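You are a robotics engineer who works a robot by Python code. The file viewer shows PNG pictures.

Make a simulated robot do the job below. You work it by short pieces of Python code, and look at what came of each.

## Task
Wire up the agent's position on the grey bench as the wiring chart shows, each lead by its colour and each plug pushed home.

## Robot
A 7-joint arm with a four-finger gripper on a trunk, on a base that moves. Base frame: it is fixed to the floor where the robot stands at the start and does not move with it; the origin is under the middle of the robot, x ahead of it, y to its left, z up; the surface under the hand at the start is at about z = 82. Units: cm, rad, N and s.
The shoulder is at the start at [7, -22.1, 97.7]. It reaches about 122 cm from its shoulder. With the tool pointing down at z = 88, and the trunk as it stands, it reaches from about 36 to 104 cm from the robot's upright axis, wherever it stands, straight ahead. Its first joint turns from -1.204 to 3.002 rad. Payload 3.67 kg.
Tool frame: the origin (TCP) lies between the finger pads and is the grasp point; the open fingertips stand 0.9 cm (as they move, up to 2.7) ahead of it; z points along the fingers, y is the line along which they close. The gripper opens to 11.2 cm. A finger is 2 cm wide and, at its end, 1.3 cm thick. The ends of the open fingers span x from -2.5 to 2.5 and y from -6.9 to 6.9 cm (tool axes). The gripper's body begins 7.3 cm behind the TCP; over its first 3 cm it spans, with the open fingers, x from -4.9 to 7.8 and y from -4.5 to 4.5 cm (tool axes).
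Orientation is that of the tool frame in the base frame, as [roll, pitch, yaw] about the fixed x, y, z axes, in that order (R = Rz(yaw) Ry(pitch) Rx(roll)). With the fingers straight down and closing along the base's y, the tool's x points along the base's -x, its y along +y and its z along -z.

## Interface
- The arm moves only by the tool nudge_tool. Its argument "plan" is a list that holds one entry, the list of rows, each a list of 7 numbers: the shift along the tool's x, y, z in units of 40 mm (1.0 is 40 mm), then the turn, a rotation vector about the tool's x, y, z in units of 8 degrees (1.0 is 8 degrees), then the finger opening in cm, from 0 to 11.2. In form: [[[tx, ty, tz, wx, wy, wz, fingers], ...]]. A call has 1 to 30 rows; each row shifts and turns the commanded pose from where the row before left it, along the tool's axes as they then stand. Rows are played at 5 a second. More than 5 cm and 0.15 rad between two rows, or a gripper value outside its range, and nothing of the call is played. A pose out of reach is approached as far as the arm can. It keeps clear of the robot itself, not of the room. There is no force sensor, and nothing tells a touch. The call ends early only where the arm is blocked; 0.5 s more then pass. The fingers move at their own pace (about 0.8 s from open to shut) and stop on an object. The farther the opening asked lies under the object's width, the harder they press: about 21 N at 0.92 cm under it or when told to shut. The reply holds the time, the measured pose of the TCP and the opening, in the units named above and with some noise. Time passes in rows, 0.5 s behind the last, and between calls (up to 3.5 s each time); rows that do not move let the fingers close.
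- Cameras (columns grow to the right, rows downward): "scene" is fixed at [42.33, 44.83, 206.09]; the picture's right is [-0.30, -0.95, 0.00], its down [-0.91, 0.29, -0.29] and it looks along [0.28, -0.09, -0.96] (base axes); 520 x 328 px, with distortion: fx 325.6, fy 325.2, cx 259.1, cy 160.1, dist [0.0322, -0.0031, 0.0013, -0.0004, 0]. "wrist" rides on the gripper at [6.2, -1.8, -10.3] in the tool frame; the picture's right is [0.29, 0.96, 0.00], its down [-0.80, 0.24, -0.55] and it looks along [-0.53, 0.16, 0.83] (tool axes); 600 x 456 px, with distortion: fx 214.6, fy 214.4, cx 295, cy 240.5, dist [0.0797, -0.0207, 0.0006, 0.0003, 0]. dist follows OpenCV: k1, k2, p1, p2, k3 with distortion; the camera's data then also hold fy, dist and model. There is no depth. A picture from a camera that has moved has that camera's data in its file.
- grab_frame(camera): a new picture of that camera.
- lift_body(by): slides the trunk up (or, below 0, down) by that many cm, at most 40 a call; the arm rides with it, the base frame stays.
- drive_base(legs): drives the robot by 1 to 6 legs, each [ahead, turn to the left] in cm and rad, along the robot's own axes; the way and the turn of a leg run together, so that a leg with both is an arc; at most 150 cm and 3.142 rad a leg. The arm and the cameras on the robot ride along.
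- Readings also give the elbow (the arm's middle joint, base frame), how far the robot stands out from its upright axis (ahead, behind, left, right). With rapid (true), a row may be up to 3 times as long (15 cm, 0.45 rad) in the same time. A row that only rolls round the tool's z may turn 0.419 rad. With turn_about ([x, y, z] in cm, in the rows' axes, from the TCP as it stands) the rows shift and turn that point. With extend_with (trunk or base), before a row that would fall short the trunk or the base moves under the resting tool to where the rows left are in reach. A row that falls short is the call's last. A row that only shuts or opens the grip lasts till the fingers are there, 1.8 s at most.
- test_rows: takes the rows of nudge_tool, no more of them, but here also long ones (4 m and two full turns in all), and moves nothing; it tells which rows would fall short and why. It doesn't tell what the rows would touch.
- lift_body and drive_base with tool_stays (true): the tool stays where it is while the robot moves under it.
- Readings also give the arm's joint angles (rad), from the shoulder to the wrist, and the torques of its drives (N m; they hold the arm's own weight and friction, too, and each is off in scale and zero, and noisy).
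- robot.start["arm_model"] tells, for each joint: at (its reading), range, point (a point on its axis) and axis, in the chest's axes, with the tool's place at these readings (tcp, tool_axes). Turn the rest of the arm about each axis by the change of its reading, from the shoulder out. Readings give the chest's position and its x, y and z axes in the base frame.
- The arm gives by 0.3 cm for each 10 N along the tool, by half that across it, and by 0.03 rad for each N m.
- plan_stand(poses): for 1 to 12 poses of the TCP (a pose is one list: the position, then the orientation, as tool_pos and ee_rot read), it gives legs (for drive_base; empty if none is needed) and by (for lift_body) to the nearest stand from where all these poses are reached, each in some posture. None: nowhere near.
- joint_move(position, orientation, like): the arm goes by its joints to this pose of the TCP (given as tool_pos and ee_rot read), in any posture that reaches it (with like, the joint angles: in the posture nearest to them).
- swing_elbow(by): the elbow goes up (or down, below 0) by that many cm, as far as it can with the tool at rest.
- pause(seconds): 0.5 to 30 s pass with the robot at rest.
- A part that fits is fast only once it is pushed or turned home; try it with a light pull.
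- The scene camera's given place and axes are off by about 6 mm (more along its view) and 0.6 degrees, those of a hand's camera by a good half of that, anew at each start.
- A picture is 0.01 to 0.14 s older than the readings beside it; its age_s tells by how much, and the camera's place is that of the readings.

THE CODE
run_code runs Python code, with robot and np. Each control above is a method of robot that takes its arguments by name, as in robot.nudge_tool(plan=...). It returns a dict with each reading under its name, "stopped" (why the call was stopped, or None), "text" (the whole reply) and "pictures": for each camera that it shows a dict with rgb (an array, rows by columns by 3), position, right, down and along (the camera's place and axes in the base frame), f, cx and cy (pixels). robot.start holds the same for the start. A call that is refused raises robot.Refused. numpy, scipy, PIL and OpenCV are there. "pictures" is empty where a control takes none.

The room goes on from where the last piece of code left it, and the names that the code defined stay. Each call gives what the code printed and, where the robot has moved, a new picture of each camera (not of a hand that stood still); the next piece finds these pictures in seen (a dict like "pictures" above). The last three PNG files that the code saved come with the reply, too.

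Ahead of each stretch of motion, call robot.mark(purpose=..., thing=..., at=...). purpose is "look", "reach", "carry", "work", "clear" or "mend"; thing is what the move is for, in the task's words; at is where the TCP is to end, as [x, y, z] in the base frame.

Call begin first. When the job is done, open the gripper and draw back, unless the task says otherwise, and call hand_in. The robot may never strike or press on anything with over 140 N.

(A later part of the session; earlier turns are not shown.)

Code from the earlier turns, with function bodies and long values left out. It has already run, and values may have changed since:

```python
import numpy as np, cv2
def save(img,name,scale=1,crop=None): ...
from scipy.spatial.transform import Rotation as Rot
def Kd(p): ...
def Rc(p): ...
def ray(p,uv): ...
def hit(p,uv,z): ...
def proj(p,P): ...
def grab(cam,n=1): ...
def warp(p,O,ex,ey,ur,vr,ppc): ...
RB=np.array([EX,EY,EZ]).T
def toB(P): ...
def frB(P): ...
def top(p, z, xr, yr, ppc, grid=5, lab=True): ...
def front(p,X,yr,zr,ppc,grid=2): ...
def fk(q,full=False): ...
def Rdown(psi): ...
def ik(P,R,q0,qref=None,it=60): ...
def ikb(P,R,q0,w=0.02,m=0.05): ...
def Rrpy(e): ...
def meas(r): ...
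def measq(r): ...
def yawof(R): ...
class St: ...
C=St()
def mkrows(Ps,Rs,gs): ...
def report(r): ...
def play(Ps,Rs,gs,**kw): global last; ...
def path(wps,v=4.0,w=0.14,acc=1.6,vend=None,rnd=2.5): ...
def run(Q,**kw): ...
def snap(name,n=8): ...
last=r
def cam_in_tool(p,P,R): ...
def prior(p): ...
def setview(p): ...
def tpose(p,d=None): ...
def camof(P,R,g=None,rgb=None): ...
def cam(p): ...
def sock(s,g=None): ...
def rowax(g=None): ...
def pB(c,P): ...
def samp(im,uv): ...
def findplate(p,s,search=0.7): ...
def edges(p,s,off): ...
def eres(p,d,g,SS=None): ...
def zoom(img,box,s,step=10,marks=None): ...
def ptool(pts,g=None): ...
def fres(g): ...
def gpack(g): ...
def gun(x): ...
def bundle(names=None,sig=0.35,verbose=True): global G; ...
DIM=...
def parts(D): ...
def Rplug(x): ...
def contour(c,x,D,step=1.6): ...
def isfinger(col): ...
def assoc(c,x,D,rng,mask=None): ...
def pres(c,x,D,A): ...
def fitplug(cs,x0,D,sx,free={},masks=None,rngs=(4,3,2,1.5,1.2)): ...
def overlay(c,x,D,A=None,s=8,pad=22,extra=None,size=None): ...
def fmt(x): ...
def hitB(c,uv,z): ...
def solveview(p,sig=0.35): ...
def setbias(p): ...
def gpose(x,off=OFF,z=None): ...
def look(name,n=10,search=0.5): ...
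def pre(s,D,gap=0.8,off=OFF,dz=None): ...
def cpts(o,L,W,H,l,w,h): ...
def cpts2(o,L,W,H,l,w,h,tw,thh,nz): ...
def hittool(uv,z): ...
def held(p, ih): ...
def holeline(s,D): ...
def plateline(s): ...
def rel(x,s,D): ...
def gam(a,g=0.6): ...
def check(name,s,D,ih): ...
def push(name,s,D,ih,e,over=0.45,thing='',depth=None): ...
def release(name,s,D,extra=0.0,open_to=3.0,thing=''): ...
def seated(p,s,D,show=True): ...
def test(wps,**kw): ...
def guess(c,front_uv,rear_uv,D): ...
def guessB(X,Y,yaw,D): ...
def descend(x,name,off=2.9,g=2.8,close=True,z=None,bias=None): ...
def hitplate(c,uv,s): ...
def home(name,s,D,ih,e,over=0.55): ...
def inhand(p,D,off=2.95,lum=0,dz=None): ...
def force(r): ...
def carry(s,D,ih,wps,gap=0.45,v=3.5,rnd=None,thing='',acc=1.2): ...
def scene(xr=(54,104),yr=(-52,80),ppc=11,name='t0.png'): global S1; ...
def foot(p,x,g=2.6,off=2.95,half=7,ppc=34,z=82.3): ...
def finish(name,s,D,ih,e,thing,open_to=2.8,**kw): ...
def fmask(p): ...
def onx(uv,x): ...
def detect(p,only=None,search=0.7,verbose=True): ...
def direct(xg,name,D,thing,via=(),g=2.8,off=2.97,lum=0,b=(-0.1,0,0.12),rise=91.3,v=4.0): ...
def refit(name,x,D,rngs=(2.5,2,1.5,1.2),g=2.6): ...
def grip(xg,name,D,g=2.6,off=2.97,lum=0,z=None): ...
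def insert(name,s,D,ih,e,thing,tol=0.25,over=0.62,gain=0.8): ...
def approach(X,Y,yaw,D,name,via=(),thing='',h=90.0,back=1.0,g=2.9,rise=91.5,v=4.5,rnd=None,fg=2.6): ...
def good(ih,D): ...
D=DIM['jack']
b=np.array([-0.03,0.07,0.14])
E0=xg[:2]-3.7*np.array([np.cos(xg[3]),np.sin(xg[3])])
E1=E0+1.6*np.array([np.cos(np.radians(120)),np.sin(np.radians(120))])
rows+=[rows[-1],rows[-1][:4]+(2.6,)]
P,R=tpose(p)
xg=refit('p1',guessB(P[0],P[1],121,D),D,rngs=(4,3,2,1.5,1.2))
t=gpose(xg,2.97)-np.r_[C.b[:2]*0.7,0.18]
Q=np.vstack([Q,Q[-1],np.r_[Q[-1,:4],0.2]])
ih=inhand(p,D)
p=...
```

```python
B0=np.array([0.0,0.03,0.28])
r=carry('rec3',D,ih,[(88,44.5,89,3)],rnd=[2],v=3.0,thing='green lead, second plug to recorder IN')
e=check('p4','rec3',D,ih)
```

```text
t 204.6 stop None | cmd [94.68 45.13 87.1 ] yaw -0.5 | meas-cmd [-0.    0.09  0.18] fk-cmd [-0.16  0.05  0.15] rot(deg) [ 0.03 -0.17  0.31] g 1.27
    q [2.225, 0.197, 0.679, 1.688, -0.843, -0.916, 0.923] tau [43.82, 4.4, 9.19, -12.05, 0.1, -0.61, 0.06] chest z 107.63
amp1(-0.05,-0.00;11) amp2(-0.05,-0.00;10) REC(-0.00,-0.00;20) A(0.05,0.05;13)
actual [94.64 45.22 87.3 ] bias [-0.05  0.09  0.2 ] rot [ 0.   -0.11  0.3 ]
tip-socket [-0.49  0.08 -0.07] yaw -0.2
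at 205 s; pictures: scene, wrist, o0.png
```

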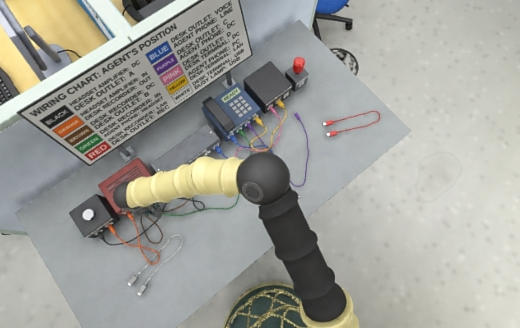

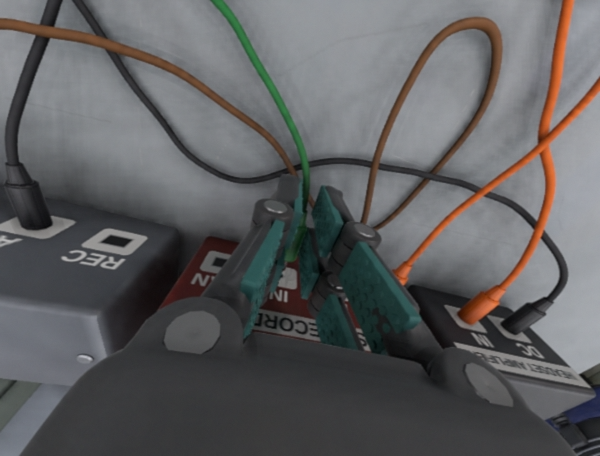

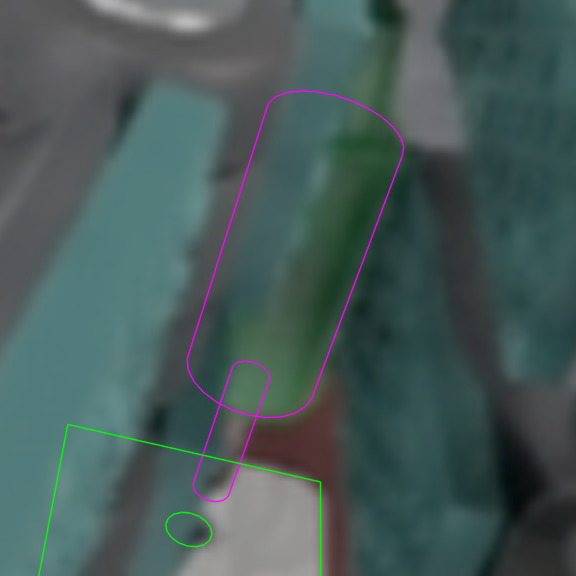

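```python
e[2]-=0.05
e,ok=finish('p5','rec3',D,ih,e,'green lead')
scene(yr=(-40,80),ppc=11)
```

```text
t 205.8 stop None | cmd [95.63 45.06 87.2 ] yaw -0.5 | meas-cmd [0.15 0.21 0.3 ] fk-cmd [-0.03  0.25  0.1 ] rot(deg) [-0.15 -0.23  0.03] g 1.27
    q [2.208, 0.197, 0.689, 1.66, -0.85, -0.932, 0.922] tau [43.06, 2.7, 9.74, -13.64, 0.15, 0.22, 0.09] chest z 107.74
amp1(-0.10,0.10;11) amp2(-0.10,0.10;10) REC(0.10,0.10;20) A(0.10,0.10;11)
actual [95.64 45.19 87.45] bias [0.02 0.13 0.25] rot [-0.12 -0.19  0.01]
tip-socket [0.51 0.03 0.08] yaw -0.5
force 3.8
t 207.0 stop None | cmd [97.13 45.04 87.2 ] yaw -0.5 | meas-cmd [-0.66  0.17  0.3 ] fk-cmd [-0.74  0.21  0.17] rot(deg) [-0.09  0.63  0.26] g 1.29
    q [2.192, 0.195, 0.693, 1.625, -0.833, -0.958, 0.89] tau [46.96, 8.01, 7.12, -22.05, -2.8, 2.38, 0.13] chest z 107.78
amp1(0.20,-0.05;13) amp2(0.15,-0.05;10) REC(0.05,-0.05;20) A(0.05,-0.05;11)
actual [96.5  45.15 87.5 ] bias [-0.63  0.11  0.3 ] rot [-0.09  0.64  0.23]
tip-socket [1.34 0.02 0.07] yaw -0.3
push force ~12.6 N
t 207.7 stop None | cmd [96.5  45.05 87.2 ] yaw -0.5 | meas-cmd [0.06 0.08 0.32] fk-cmd [0.05 0.09 0.37] rot(deg) [-0.09  0.12  0.26] g 2.85
    q [2.201, 0.197, 0.689, 1.634, -0.84, -0.942, 0.897] tau [44.32, 3.25, 8.41, -13.28, 0.07, -0.61, 0.04] chest z 107.79
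amp1(-0.00,0.05;14) amp2(-0.00,0.05;12) REC(-0.05,0.05;20) A(-0.00,0.10;11)
actual [96.55 45.12 87.51] bias [0.05 0.07 0.31] rot [ 0.03 -0.02  0.24]
seated rec3 gap -0.04 dy 0.01 (54, 0.31)
at 208 s; pictures: scene, wrist, o0.png, t0.png
```

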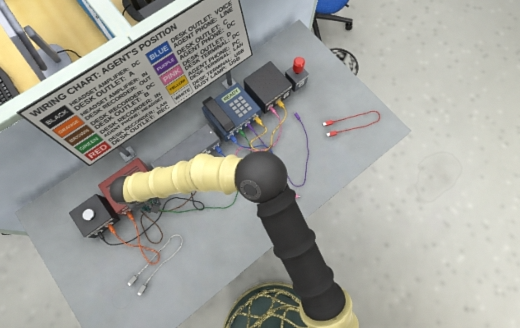

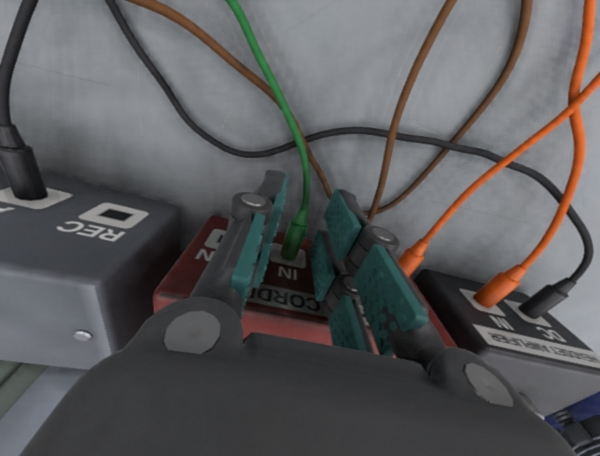

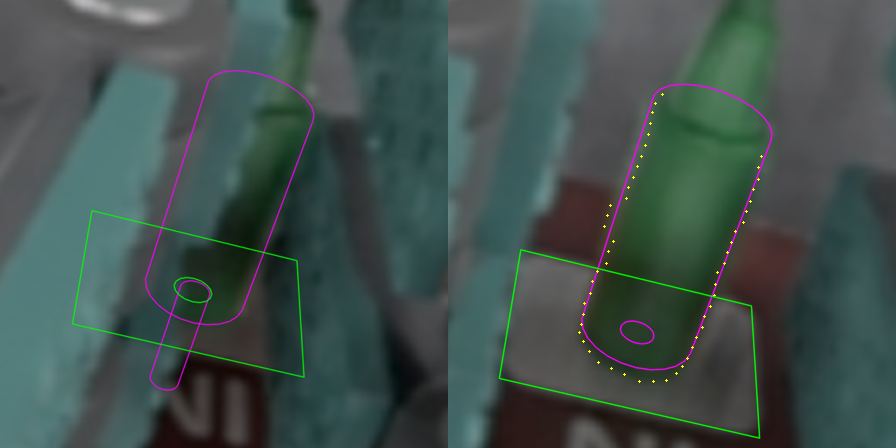

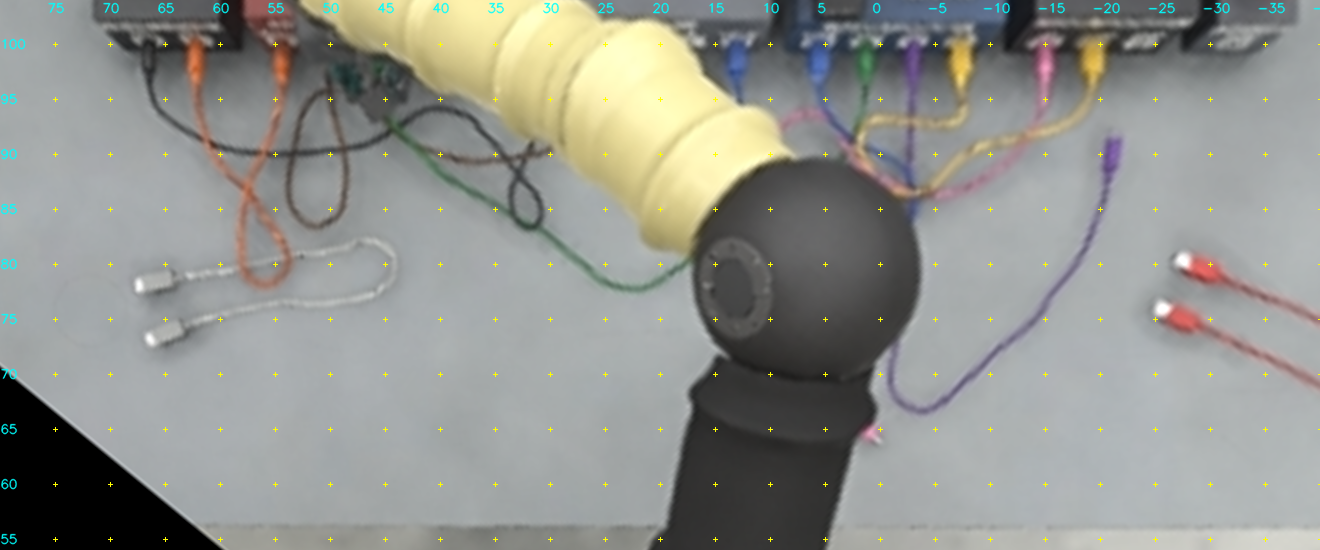

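```python
D=DIM['dc']
xg=approach(65.0,0.9,-136,D,'q0',via=[(83,28,95,-60)],thing='pink lead, second plug',rise=92.5,fg=2.4)
scene(yr=(-40,80),ppc=11)
```

```text
t 212.2 stop None | cmd [67.67  3.82 90.  ] yaw -136.0 | meas-cmd [ 0.18 -0.15  0.41] fk-cmd [0.19 0.03 0.31] rot(deg) [0.03 0.35 0.33] g 2.85
    q [2.855, 0.333, -0.325, 2.318, -0.461, -0.487, 2.363] tau [20.86, -13.76, -0.86, -11.37, -0.24, -0.69, 0.09] chest z 107.66

actual [67.88  3.73 90.36] bias [ 0.22 -0.1   0.36] rot [0.01 0.29 0.22]
X 64.97 Y 1.30 Z 82.63 yaw -133.8 pitch 0.0 roll 0.0 (36, 0.34)
at 212 s; pictures: scene, wrist, o0.png, t0.png
```

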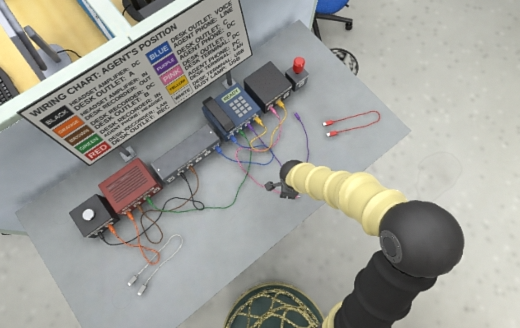

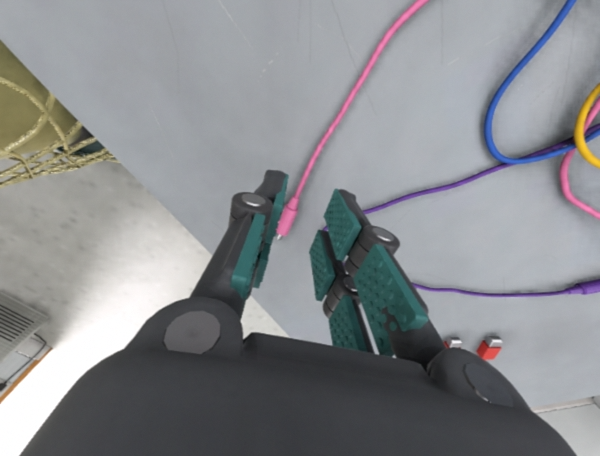

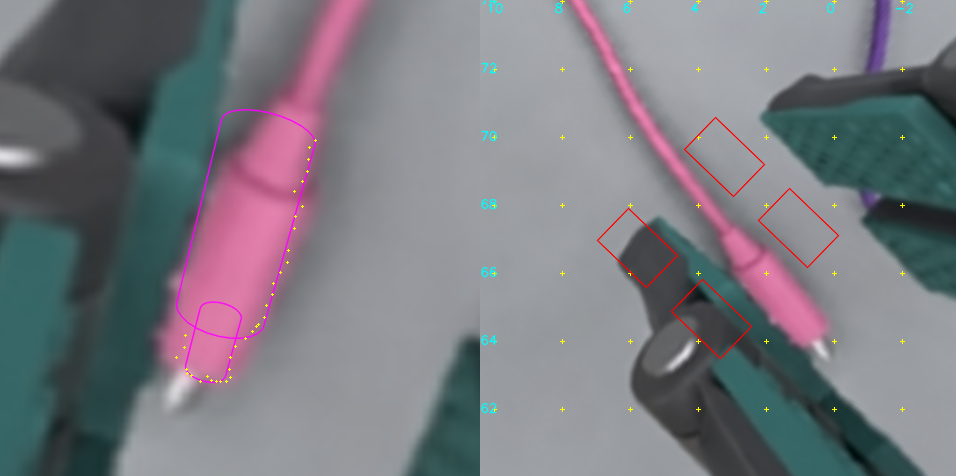

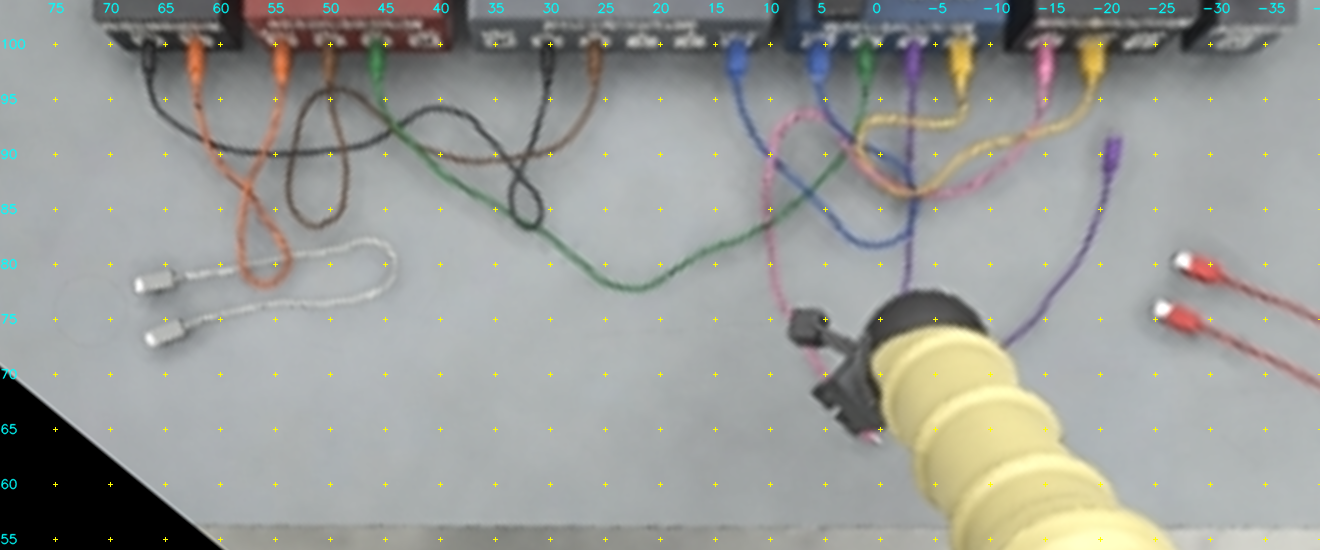

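```python
xg=refit('q0',guessB(64.45,0.85,-140,D),D,rngs=(2,1.5,1.2),g=2.4)
```

```text
X 64.36 Y 0.95 Z 82.63 yaw -142.1 pitch -0.0 roll -0.0 (32, 0.27)
at 212 s; pictures: o0.png
```

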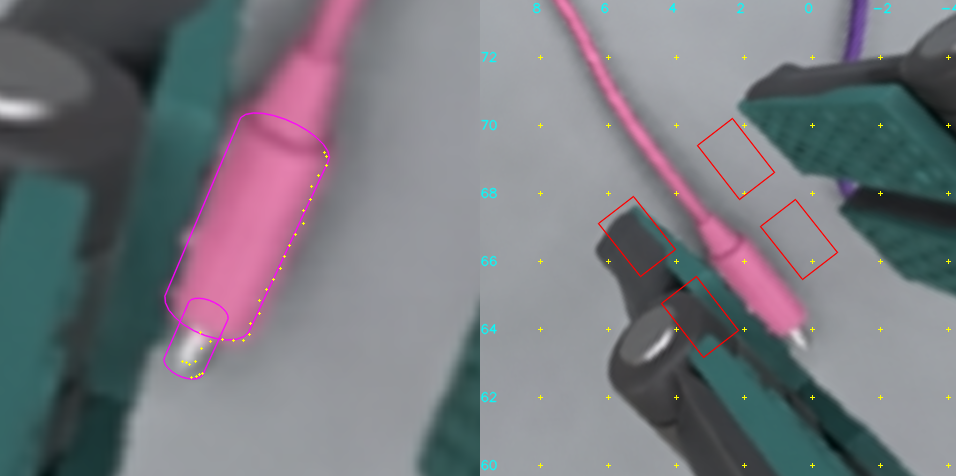

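```python
xg[3]=np.radians(-141)
ih=grip(xg,'q1',D,g=2.4)
B0=np.array([-0.02,-0.03,0.17])
if good(ih,D):
    r=carry('D',D,ih,[(C.P[0]+0.3,C.P[1]+0.3,90.5,-139),(76,14,95,-70),(86.5,17.6,91.5,-5)],rnd=[2.5,4,2.5],v=3.8,thing='pink lead, second plug to outlet D')
    e=check('q2','D',D,ih)
```

```text
t 214.0 stop None | cmd [66.54  2.88 84.71] yaw -141.0 | meas-cmd [-0.   -0.16  0.17] fk-cmd [0.11 0.01 0.23] rot(deg) [0.03 0.1  0.11] g 1.3
    q [2.742, 0.328, -0.365, 2.34, -0.435, -0.339, 2.396] tau [23.4, -13.49, -1.06, -8.74, 0.09, -0.56, 0.14] chest z 107.66

actual [66.64  2.76 84.94] bias [ 0.1  -0.12  0.23] rot [0.02 0.14 0.13]
in hand [-2.84 -0.01  2.31  0.    0.  ] [-2.85 -2.83 -2.83 -2.85]
t 219.7 stop None | cmd [95.07 17.5  87.27] yaw -0.5 | meas-cmd [ 0.1  -0.09  0.27] fk-cmd [0.13 0.18 0.27] rot(deg) [ 0.09 -0.23 -0.14] g 1.3
    q [2.325, 0.569, 0.468, 1.756, -0.944, -0.946, 0.623] tau [40.37, -9.47, 9.62, -11.28, 0.06, -0.61, 0.01] chest z 107.65
rec4(0.05,-0.00;20) REC(0.05,-0.00;20) A(0.05,0.05;15) LINE(-0.00,0.05;13) HEADSET(0.05,-0.00;11)
actual [95.23 17.43 87.5 ] bias [ 0.16 -0.08  0.22] rot [ 0.07 -0.18 -0.1 ]
tip-socket [-0.26 -0.05  0.06] yaw -0.6
at 220 s; pictures: scene, wrist, z0.png, o0.png
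```

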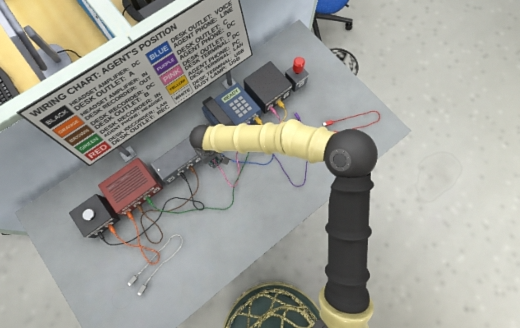

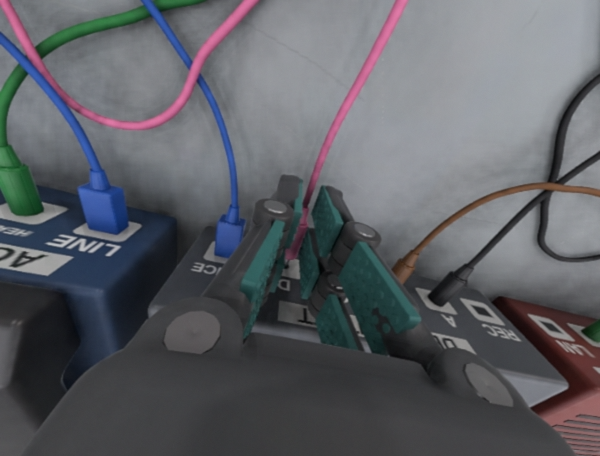

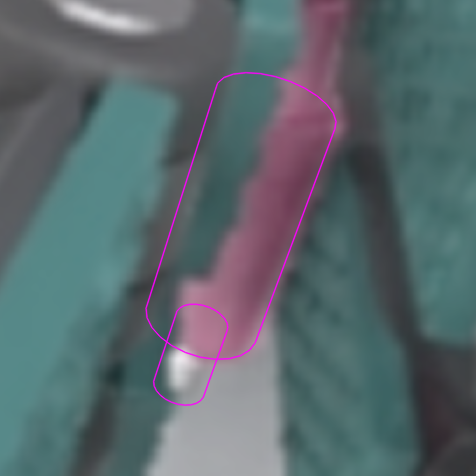

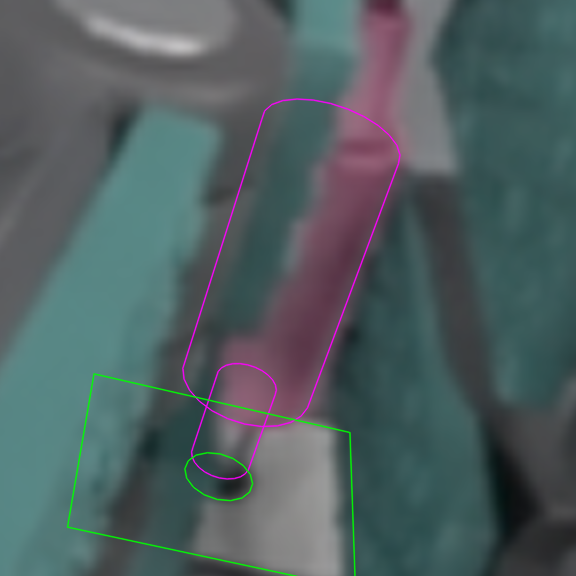

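```python
e,ok=finish('q3','D',D,ih,e,'pink lead')
scene(yr=(-52,60),ppc=11)
```

```text
t 220.8 stop None | cmd [95.95 17.54 87.22] yaw -0.5 | meas-cmd [-0.07 -0.02  0.26] fk-cmd [-0.13 -0.07  0.27] rot(deg) [0.04 0.23 0.03] g 1.3
    q [2.311, 0.56, 0.473, 1.731, -0.932, -0.958, 0.609] tau [38.78, -10.01, 11.48, -13.81, -0.34, 1.05, 0.06] chest z 107.7
rec4(0.15,-0.05;20) REC(0.10,-0.05;20) A(0.05,-0.00;15) LINE(-0.00,-0.00;13) HEADSET(-0.00,-0.05;10)
actual [95.87 17.48 87.48] bias [-0.08 -0.05  0.26] rot [-0.03  0.25 -0.07]
tip-socket [0.35 0.01 0.02] yaw -0.6
force 7.1
t 222.0 stop None | cmd [97.05 17.53 87.22] yaw -0.5 | meas-cmd [-0.48 -0.05  0.23] fk-cmd [-0.52 -0.04  0.17] rot(deg) [-0.14  1.03  0.14] g 1.3
    q [2.295, 0.552, 0.48, 1.702, -0.915, -0.977, 0.588] tau [41.19, -10.98, 13.19, -21.26, -1.63, 4.03, 0.13] chest z 107.65
rec4(0.10,-0.00;20) REC(0.05,-0.00;20) A(-0.00,-0.00;16) LINE(0.05,-0.00;13) HEADSET(0.05,-0.00;9)
actual [96.56 17.46 87.46] bias [-0.49 -0.06  0.24] rot [-0.14  0.99  0.05]
tip-socket [ 1.02  0.   -0.05] yaw -0.5
push force ~19.3 N
t 222.9 stop None | cmd [96.58 17.53 87.22] yaw -0.5 | meas-cmd [0.14 0.03 0.18] fk-cmd [0.19 0.06 0.04] rot(deg) [0.38 0.05 0.14] g 2.85
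    q [2.302, 0.557, 0.476, 1.712, -0.923, -0.955, 0.595] tau [40.42, -8.96, 9.54, -12.52, 0.13, -0.84, 0.21] chest z 107.55
rec4(0.15,-0.05;20) REC(0.10,-0.00;20) A(0.05,-0.00;15) LINE(-0.05,-0.00;13)
actual [96.74 17.56 87.32] bias [0.15 0.03 0.1 ] rot [0.35 0.   0.04]
seated D gap -0.02 dy 0.01 (48, 0.29)
at 223 s; pictures: scene, wrist, o0.png, t0.png
```

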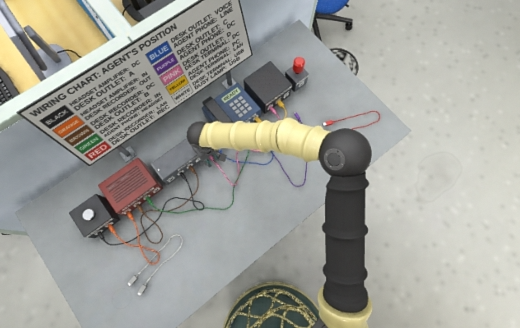

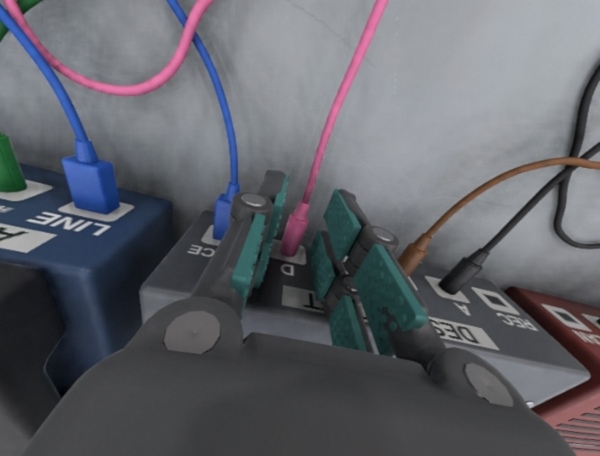

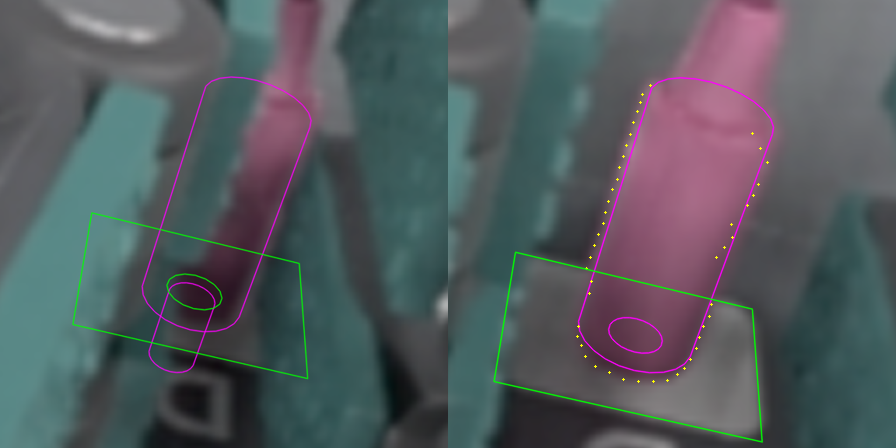

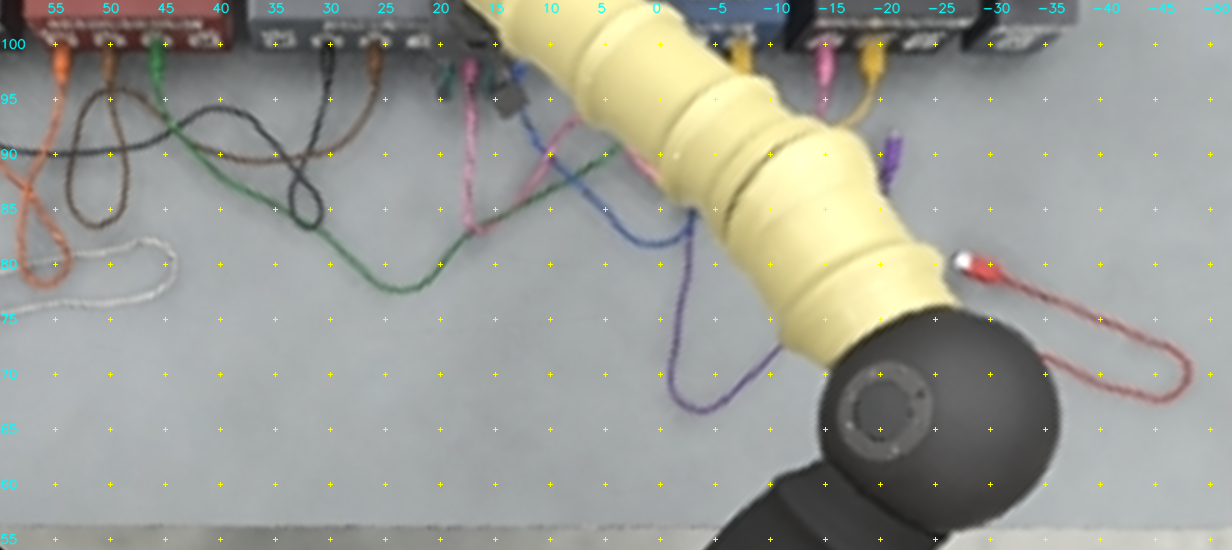

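```python
print(last['elbow'])
xg=approach(90.9,-21.0,-8,D,'r0',via=[(90,0,93.5,-4)],thing='purple lead, second plug',rise=92.5,fg=2.6,h=90.5)
print(last['elbow'])
```

```text
[58.08, 19.73, 135.29]
t 225.9 stop None | cmd [ 86.95 -20.7   90.5 ] yaw -8.0 | meas-cmd [ 0.32 -0.12 -0.01] fk-cmd [ 0.35 -0.1  -0.03] rot(deg) [ 0.08 -0.07  0.34] g 2.85
    q [2.62, 1.04, 0.157, 1.569, -1.079, -1.187, 0.209] tau [27.3, -32.29, 10.01, -10.84, -0.07, -0.5, 0.15] chest z 107.56
HEADSET(0.15,-0.15;16) phoDC(0.10,-0.15;15) ter2(-0.00,-0.10;13) ter3(-0.00,-0.15;20) lamp(-0.10,-0.20;18)
actual [ 87.34 -20.85  90.63] bias [ 0.38 -0.15  0.13] rot [ 0.04 -0.09  0.32]
X 90.99 Y -21.16 Z 82.63 yaw -9.9 pitch -0.1 roll 0.0 (65, 0.17)
[46.8, -4.37, 128.94]
at 226 s; pictures: scene, wrist, o0.png
```

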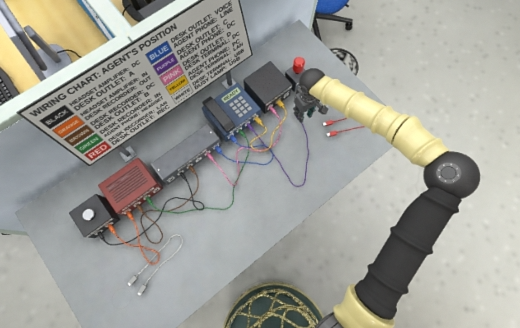

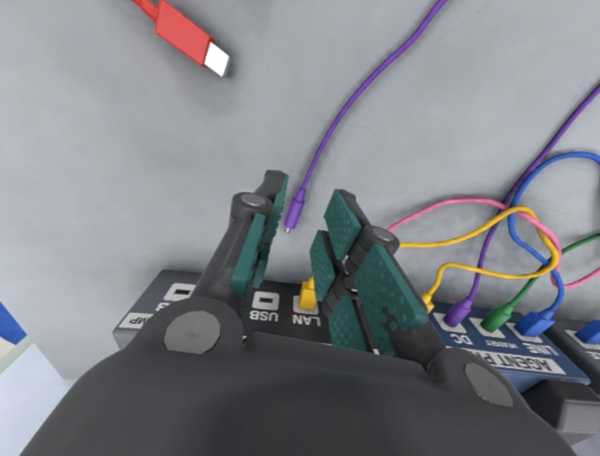

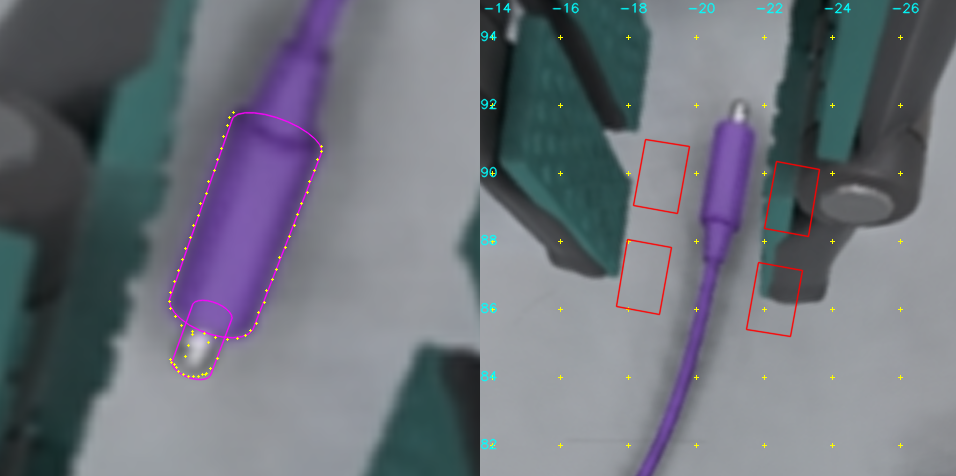

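```python
p=descend(xg,'r1',off=2.97,g=2.6,bias=np.r_[C.b[:2]*0.75,0.11]); ih=inhand(p,D,2.97)
B0=np.array([0.08,-0.03,0.2])
if good(ih,D):
    r=carry('C',D,ih,[(C.P[0]-0.8,C.P[1]+0.1,91.5,-9),(82,1,96,10),(86,20.8,92,3)],rnd=[2.5,6,3],v=4.0,thing='purple lead, second plug to outlet C')
    e=check('r2','C',D,ih)
```

```text
t 228.3 stop None | cmd [ 87.77 -20.53  84.8 ] yaw -9.9 | meas-cmd [0.25 0.05 0.09] fk-cmd [0.34 0.12 0.36] rot(deg) [ 0.12  0.15 -0.12] g 1.28
    q [2.512, 1.031, 0.173, 1.56, -1.079, -1.098, 0.255] tau [28.2, -28.11, 10.81, -10.31, -0.07, -0.78, 0.32] chest z 107.79
HEADSET(0.10,-0.00;12)
actual [ 88.04 -20.54  85.04] bias [ 0.27 -0.01  0.23] rot [ 0.07  0.13 -0.09]
in hand [-3.09 -0.01  2.41  0.    0.  ] [-3.09 -3.09 -3.09 -3.09]
t 232.6 stop None | cmd [94.76 21.71 87.34] yaw -0.5 | meas-cmd [0.05 0.25 0.47] fk-cmd [-0.09  0.26  0.52] rot(deg) [-0.15  0.06  0.37] g 1.28
    q [2.313, 0.518, 0.508, 1.77, -0.939, -0.946, 0.684] tau [39.59, -7.45, 8.84, -10.78, 0.0, -0.58, 0.15] chest z 107.69
rec3(0.15,-0.00;11) rec4(0.15,-0.05;20) REC(0.10,-0.05;20) LINE(-0.00,-0.00;10)
actual [94.89 21.88 87.79] bias [0.13 0.17 0.45] rot [-0.22  0.08  0.27]
tip-socket [-0.41  0.21  0.25] yaw -0.3
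at 233 s; pictures: scene, wrist, z0.png, o0.png
```

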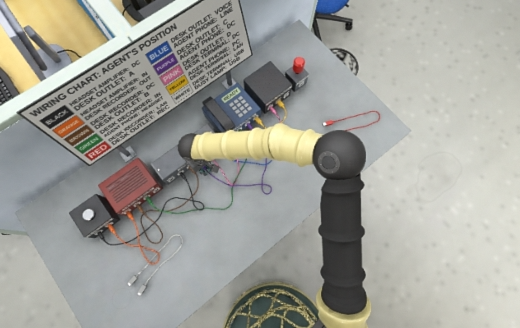

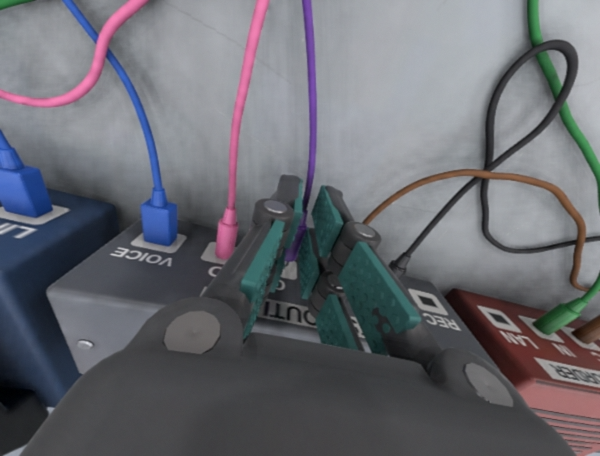

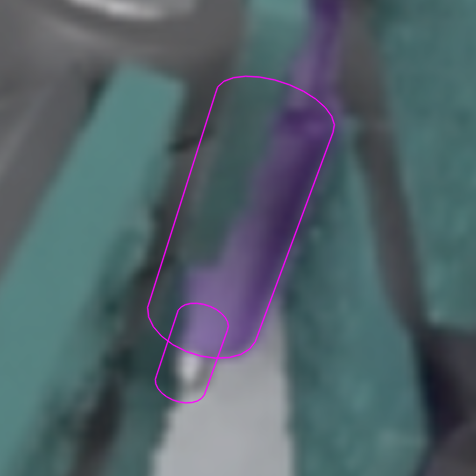

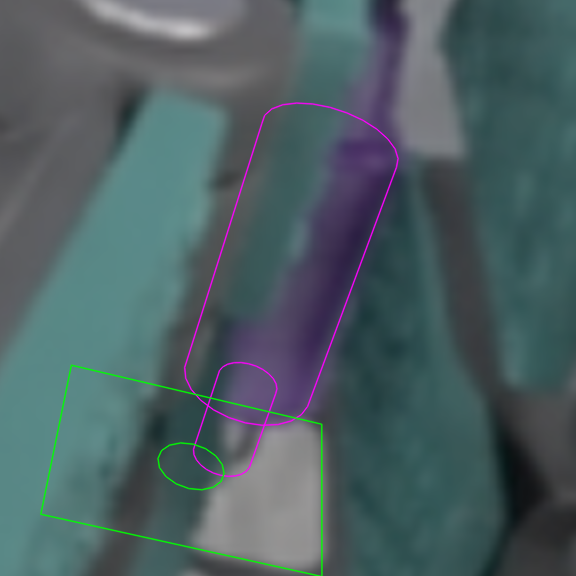

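```python
e,ok=finish('r3','C',D,ih,e,'purple lead')
scene(yr=(-52,80),ppc=11)
```

```text
t 233.5 stop None | cmd [95.   21.54 87.14] yaw -0.5 | meas-cmd [0.01 0.2  0.38] fk-cmd [-0.07  0.3   0.4 ] rot(deg) [-0.15  0.06  0.37] g 1.28
    q [2.306, 0.518, 0.508, 1.763, -0.939, -0.944, 0.679] tau [39.4, -6.61, 9.3, -11.8, 0.05, -0.72, 0.41] chest z 107.68
rec3(0.35,-0.10;12) rec4(0.35,-0.10;20) REC(0.20,-0.10;20) LINE(-0.00,-0.10;10)
actual [95.13 21.7  87.54] bias [0.13 0.16 0.39] rot [-0.17  0.07  0.26]
tip-socket [-0.17  0.04 -0.01] yaw -0.3
t 234.5 stop None | cmd [95.75 21.5  87.15] yaw -0.5 | meas-cmd [-0.    0.26  0.41] fk-cmd [-0.3   0.25  0.34] rot(deg) [-0.2   0.35  0.03] g 1.28
    q [2.297, 0.513, 0.51, 1.745, -0.93, -0.951, 0.668] tau [41.71, -7.27, 10.5, -13.32, -0.36, 0.49, 0.05] chest z 107.69
rec3(0.05,-0.00;13) rec4(0.10,-0.00;20) REC(0.05,-0.00;20)
actual [95.67 21.67 87.51] bias [-0.08  0.17  0.36] rot [-0.22  0.32  0.12]
tip-socket [ 0.36 -0.   -0.05] yaw -0.4
force 4.9
t 235.5 stop None | cmd [96.74 21.49 87.15] yaw -0.5 | meas-cmd [-0.44  0.24  0.42] fk-cmd [-0.55  0.3   0.41] rot(deg) [-0.2   0.8   0.14] g 1.28
    q [2.285, 0.508, 0.517, 1.719, -0.916, -0.967, 0.649] tau [44.42, -5.66, 10.12, -20.16, -2.38, 3.15, 0.39] chest z 107.6
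rec3(0.10,-0.05;13) rec4(0.15,-0.05;20) REC(0.10,-0.05;20) VOICE(0.05,-0.00;13)
actual [96.29 21.66 87.53] bias [-0.45  0.16  0.38] rot [-0.2   0.79  0.2 ]
tip-socket [ 0.97 -0.   -0.07] yaw -0.3
push force ~15.7 N
t 236.4 stop None | cmd [96.21 21.5  87.15] yaw -0.5 | meas-cmd [0.07 0.02 0.25] fk-cmd [0.02 0.2  0.41] rot(deg) [-0.15  0.17  0.26] g 2.76
    q [2.293, 0.511, 0.51, 1.731, -0.923, -0.951, 0.656] tau [42.47, -6.27, 8.69, -10.31, -0.04, -0.74, 0.33] chest z 107.72
rec3(-0.00,0.05;13) rec4(-0.00,-0.00;20) REC(-0.00,-0.00;20)
actual [96.26 21.55 87.47] bias [0.05 0.05 0.32] rot [-0.11  0.15  0.25]
seated C gap -0.01 dy -0.00 (53, 0.19)
at 236 s; pictures: scene, wrist, o0.png, t0.png
```

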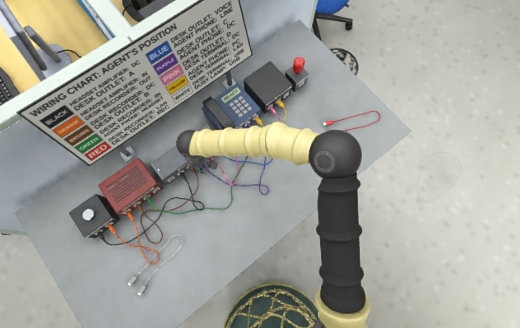

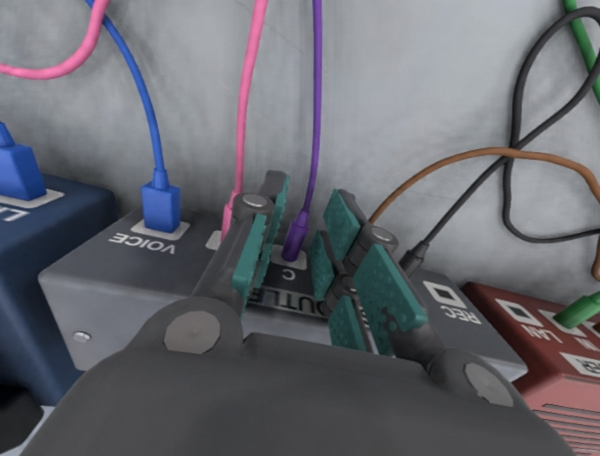

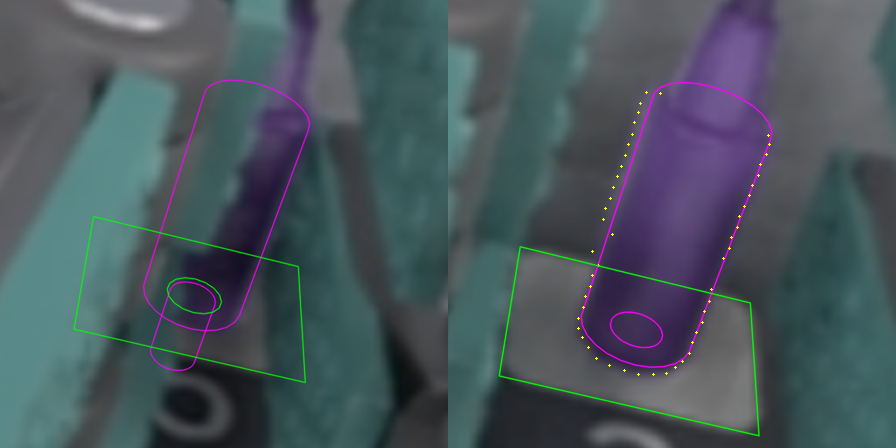

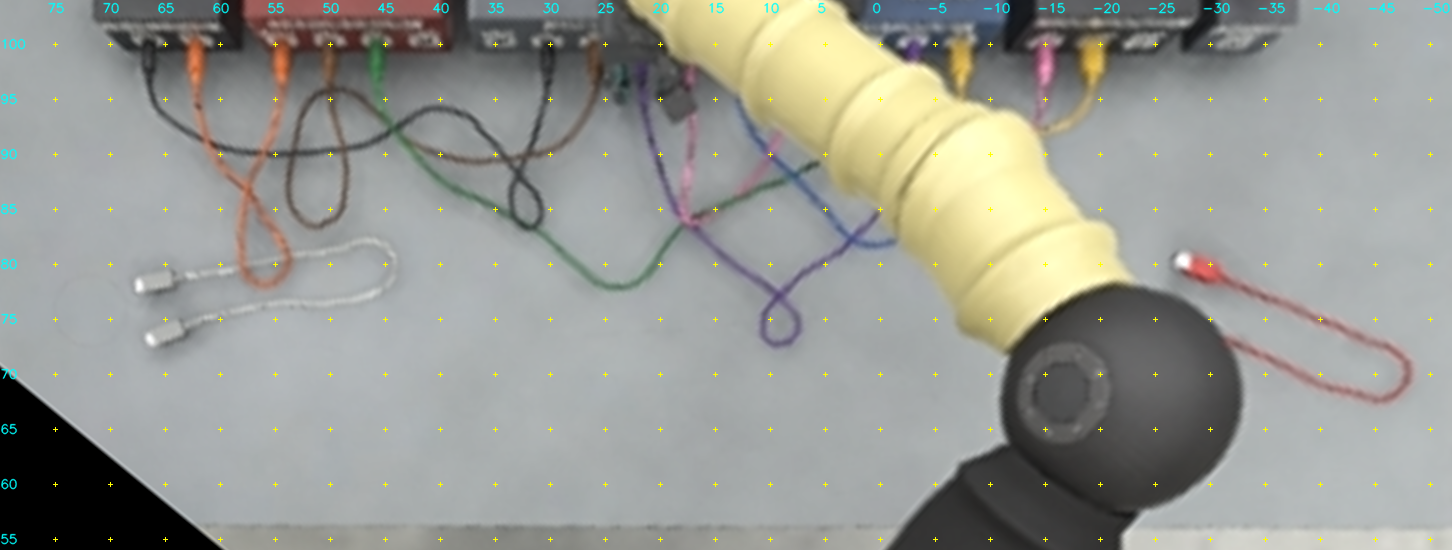

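```python
D=DIM['rj']; D['dzmax']=2.62
xg=approach(75.4,-25.9,66.7,D,'s0',via=[(86,0,95,28)],thing='red lead, first plug',rise=92.5,fg=2.8,g=3.0)
print(last['elbow'])
```

```text
t 241.0 stop None | cmd [ 74.07 -29.63  90.  ] yaw 66.7 | meas-cmd [0.27 0.12 0.42] fk-cmd [0.24 0.43 0.45] rot(deg) [-0.17  0.04  0.52] g 3.0
    q [2.77, 1.667, 0.565, 1.719, -1.649, -1.775, -1.084] tau [14.14, -38.55, 15.94, -1.28, 0.15, -0.71, 0.23] chest z 108.16
terDC(-0.00,-0.05;14) ter2(-0.00,-0.05;12) ter3(-0.00,-0.10;20)
actual [ 74.36 -29.4   90.54] bias [0.3  0.23 0.54] rot [-0.17 -0.04  0.44]
X 75.34 Y -25.85 Z 82.57 yaw 67.2 pitch -0.0 roll -0.1 (50, 0.19)
[35.44, -16.76, 103.96]
at 241 s; pictures: scene, wrist, o0.png
```

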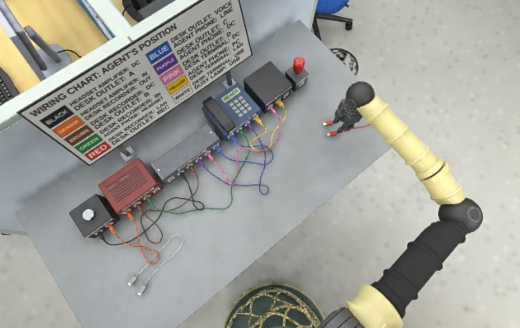

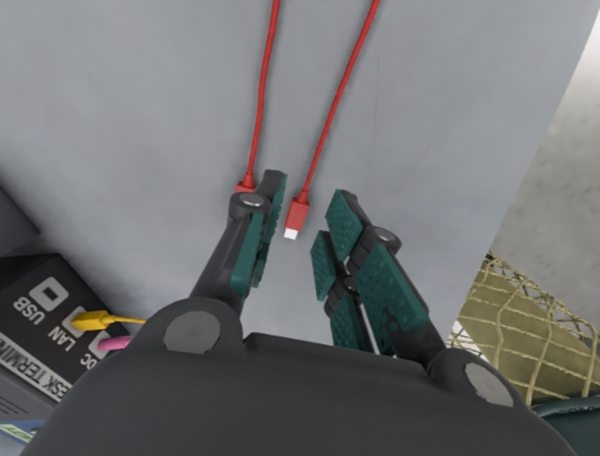

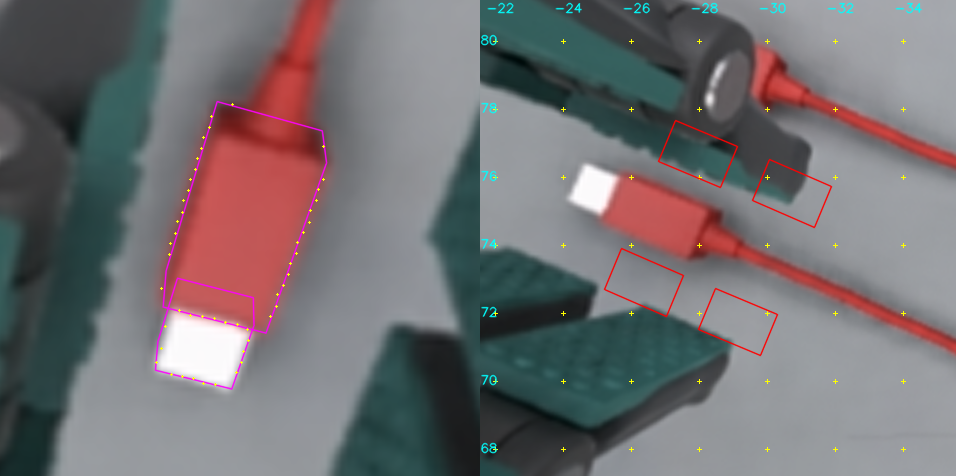

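```python
r=robot.swing_elbow(by=28); last=r; report(r); print(r['elbow'])
p=look('s1'); xg=refit('s1',xg,D,g=2.8)
```

```text
t 247.2 stop None | cmd [ 74.07 -29.63  90.  ] yaw 66.7 | meas-cmd [0.26 0.07 0.38] fk-cmd [0.25 0.06 0.46] rot(deg) [-0.04  0.05  0.41] g 3.0
    q [2.398, 1.642, 0.864, 1.714, -1.62, -1.696, -1.093] tau [14.98, -31.46, 15.7, -0.97, -0.02, -0.88, 0.33] chest z 109.89
[34.83, -16.66, 107.25]
terDC(0.05,-0.00;14) ter2(0.05,0.05;13) ter3(0.05,-0.00;20)
actual [ 74.29 -29.65  90.42] bias [ 0.22 -0.02  0.42] rot [-0.08  0.    0.42]
X 75.36 Y -25.85 Z 82.57 yaw 67.0 pitch -0.0 roll -0.2 (49, 0.15)
at 247 s; pictures: scene, wrist, o0.png
```

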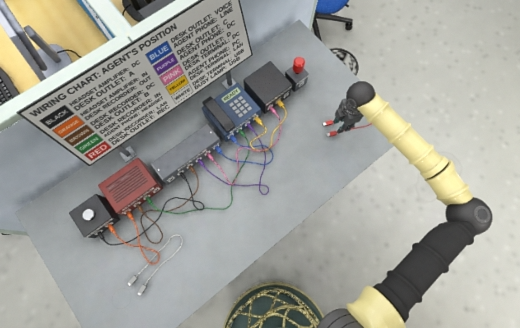

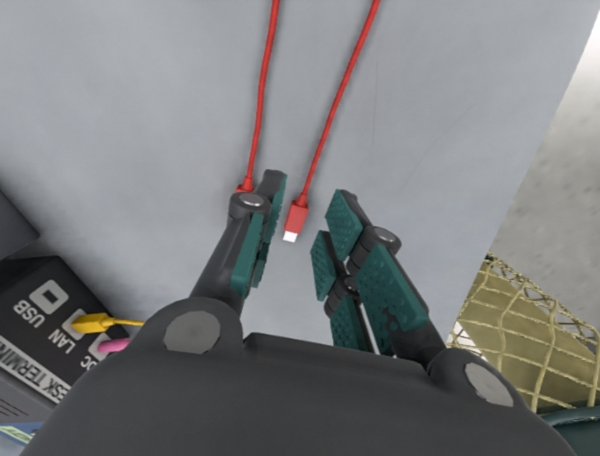

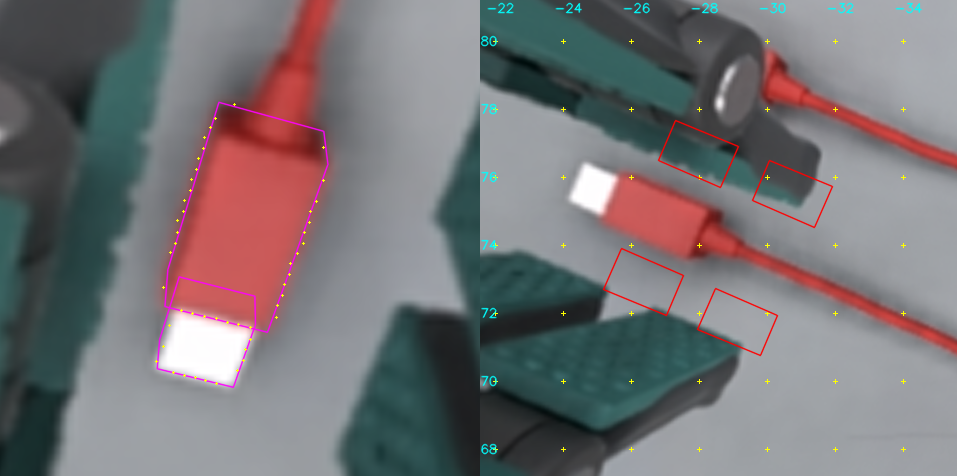

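```python
def simq(wps):
    Q=path(wps); q=np.array(last['joint angles'],float); A=np.array(last['chest axes']).T; cp=np.array(last['chest position']); out=[]
    for w in Q:
        P=A.T@(frB(w[:3])-cp); R=A.T@RB@Rdown(np.radians(w[3]))
        for k in range(8):
            p_,Rt,pts,axs=fk(q,True); e_=np.r_[(P-p_)/50,Rot.from_matrix(R@Rt.T).as_rotvec()]; J=np.vstack([np.cross(axs,p_-pts).T/50,axs.T]); q=q+np.linalg.pinv(J)@e_
        out.append(np.r_[w[:4],q,toB(cp+A@pts[3])])
    return np.array(out)
W=[(74.2,-28.6,84.9,67),(74.2,-28.6,88,67),(64,-8,89,92),(63.5,44,89,80),(78,42,94,20),(94,41,87.5,0)]
np.set_printoptions(linewidth=160,suppress=True); print(simq(W)[::4].round(2)); test(W)
```

```text
[[ 74.11 -29.32  88.46  66.79   2.38   1.65   0.85   1.72  -1.63  -1.66  -1.08  26.17 -29.64 106.31]
 [ 69.45 -19.    88.47  78.65   2.39   1.74   0.88   2.    -1.64  -1.73  -1.08  23.03 -29.26 103.07]
 [ 63.97  -4.52  89.    91.2    2.39   1.73   0.86   2.32  -1.59  -1.73  -0.97  23.45 -29.33 103.46]
 [ 63.82  11.16  89.    87.58   2.34   1.37   0.79   2.48  -1.5   -1.46  -0.49  36.59 -28.2  116.3 ]
 [ 63.66  26.84  89.    83.96   2.21   0.91   0.91   2.51  -1.44  -1.21  -0.02  54.3  -17.31 127.87]
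 [ 63.58  42.52  89.02  80.05   2.12   0.5    1.07   2.41  -1.38  -1.1    0.33  66.72  -0.52 132.49]
 [ 70.96  42.97  91.57  49.14   2.16   0.5    1.04   2.25  -1.28  -1.11   0.68  65.91  -0.4  134.  ]
 [ 79.63  41.9   93.31  18.05   2.18   0.49   0.99   2.07  -1.19  -1.13   1.01  65.66   0.13 134.88]
 [ 92.98  41.06  87.91   1.27   2.05   0.41   0.93   1.75  -1.17  -1.11   1.07  70.03   3.81 130.14]]
30 every row is in reach
at 247 s; pictures: scene, wrist
```

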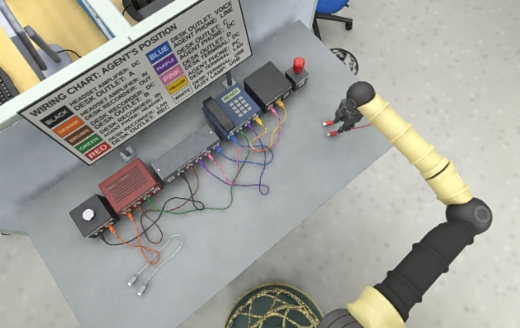

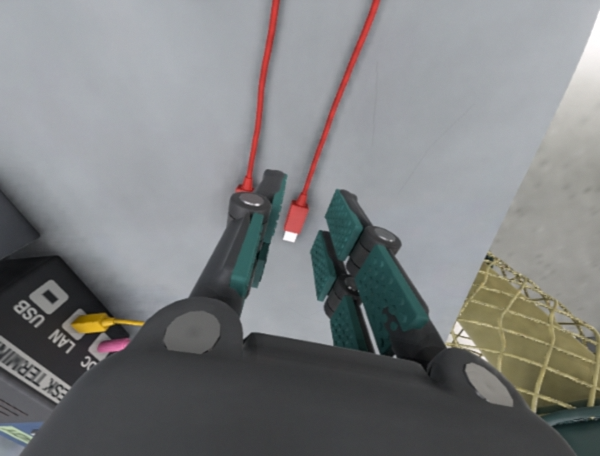

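```python
p=descend(xg,'s2',off=2.97,g=2.8,bias=np.r_[C.b[:2]*0.75,0.25]); ih=inhand(p,D,2.97)
if good(ih,D):
    robot.mark(purpose='carry',thing='red lead, first plug to recorder LAN',at=[float(v) for v in frB(pre('rec4',D))])
    run(path([(C.P[0]-0.3,C.P[1]+0.3,87.8,68),(64,-10,88.5,95),(66,20,88.5,88),(64,52,88.5,85)],v=3.6,acc=1.2,rnd=[1.5,8,8]))
    p=look('s3'); scene(yr=(-52,80),ppc=11); print(last['elbow'])
```

```text
t 249.8 stop None | cmd [ 74.04 -28.56  84.66] yaw 67.0 | meas-cmd [0.11 0.23 0.21] fk-cmd [0.16 0.22 0.19] rot(deg) [0.14 0.04 0.15] g 1.59
    q [2.358, 1.651, 0.815, 1.737, -1.632, -1.611, -1.073] tau [14.82, -28.94, 16.05, -1.59, 0.03, -0.82, 0.27] chest z 108.95
terDC(0.05,-0.00;13)
actual [ 74.19 -28.48  84.85] bias [0.15 0.09 0.19] rot [0.09 0.01 0.06]
in hand [-2.81 -0.01  2.28  0.    0.  ] [-2.81 -2.81 -2.79 -2.81]
t 256.2 stop None | cmd [64.  52.  88.5] yaw 85.0 | meas-cmd [ 0.21 -0.08  0.19] fk-cmd [ 0.25 -0.01  0.14] rot(deg) [ 0.05 -0.04 -0.02] g 1.59
    q [2.107, 0.337, 1.15, 2.3, -1.311, -1.084, 0.298] tau [33.1, 4.01, 9.51, -6.73, 0.01, -0.79, 0.19] chest z 108.07

actual [64.2  51.92 88.66] bias [ 0.2  -0.08  0.16] rot [-0.03 -0.07 -0.04]
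[61.24, 33.63, 132.62]
at 256 s; pictures: scene, wrist, z0.png, t0.png
```

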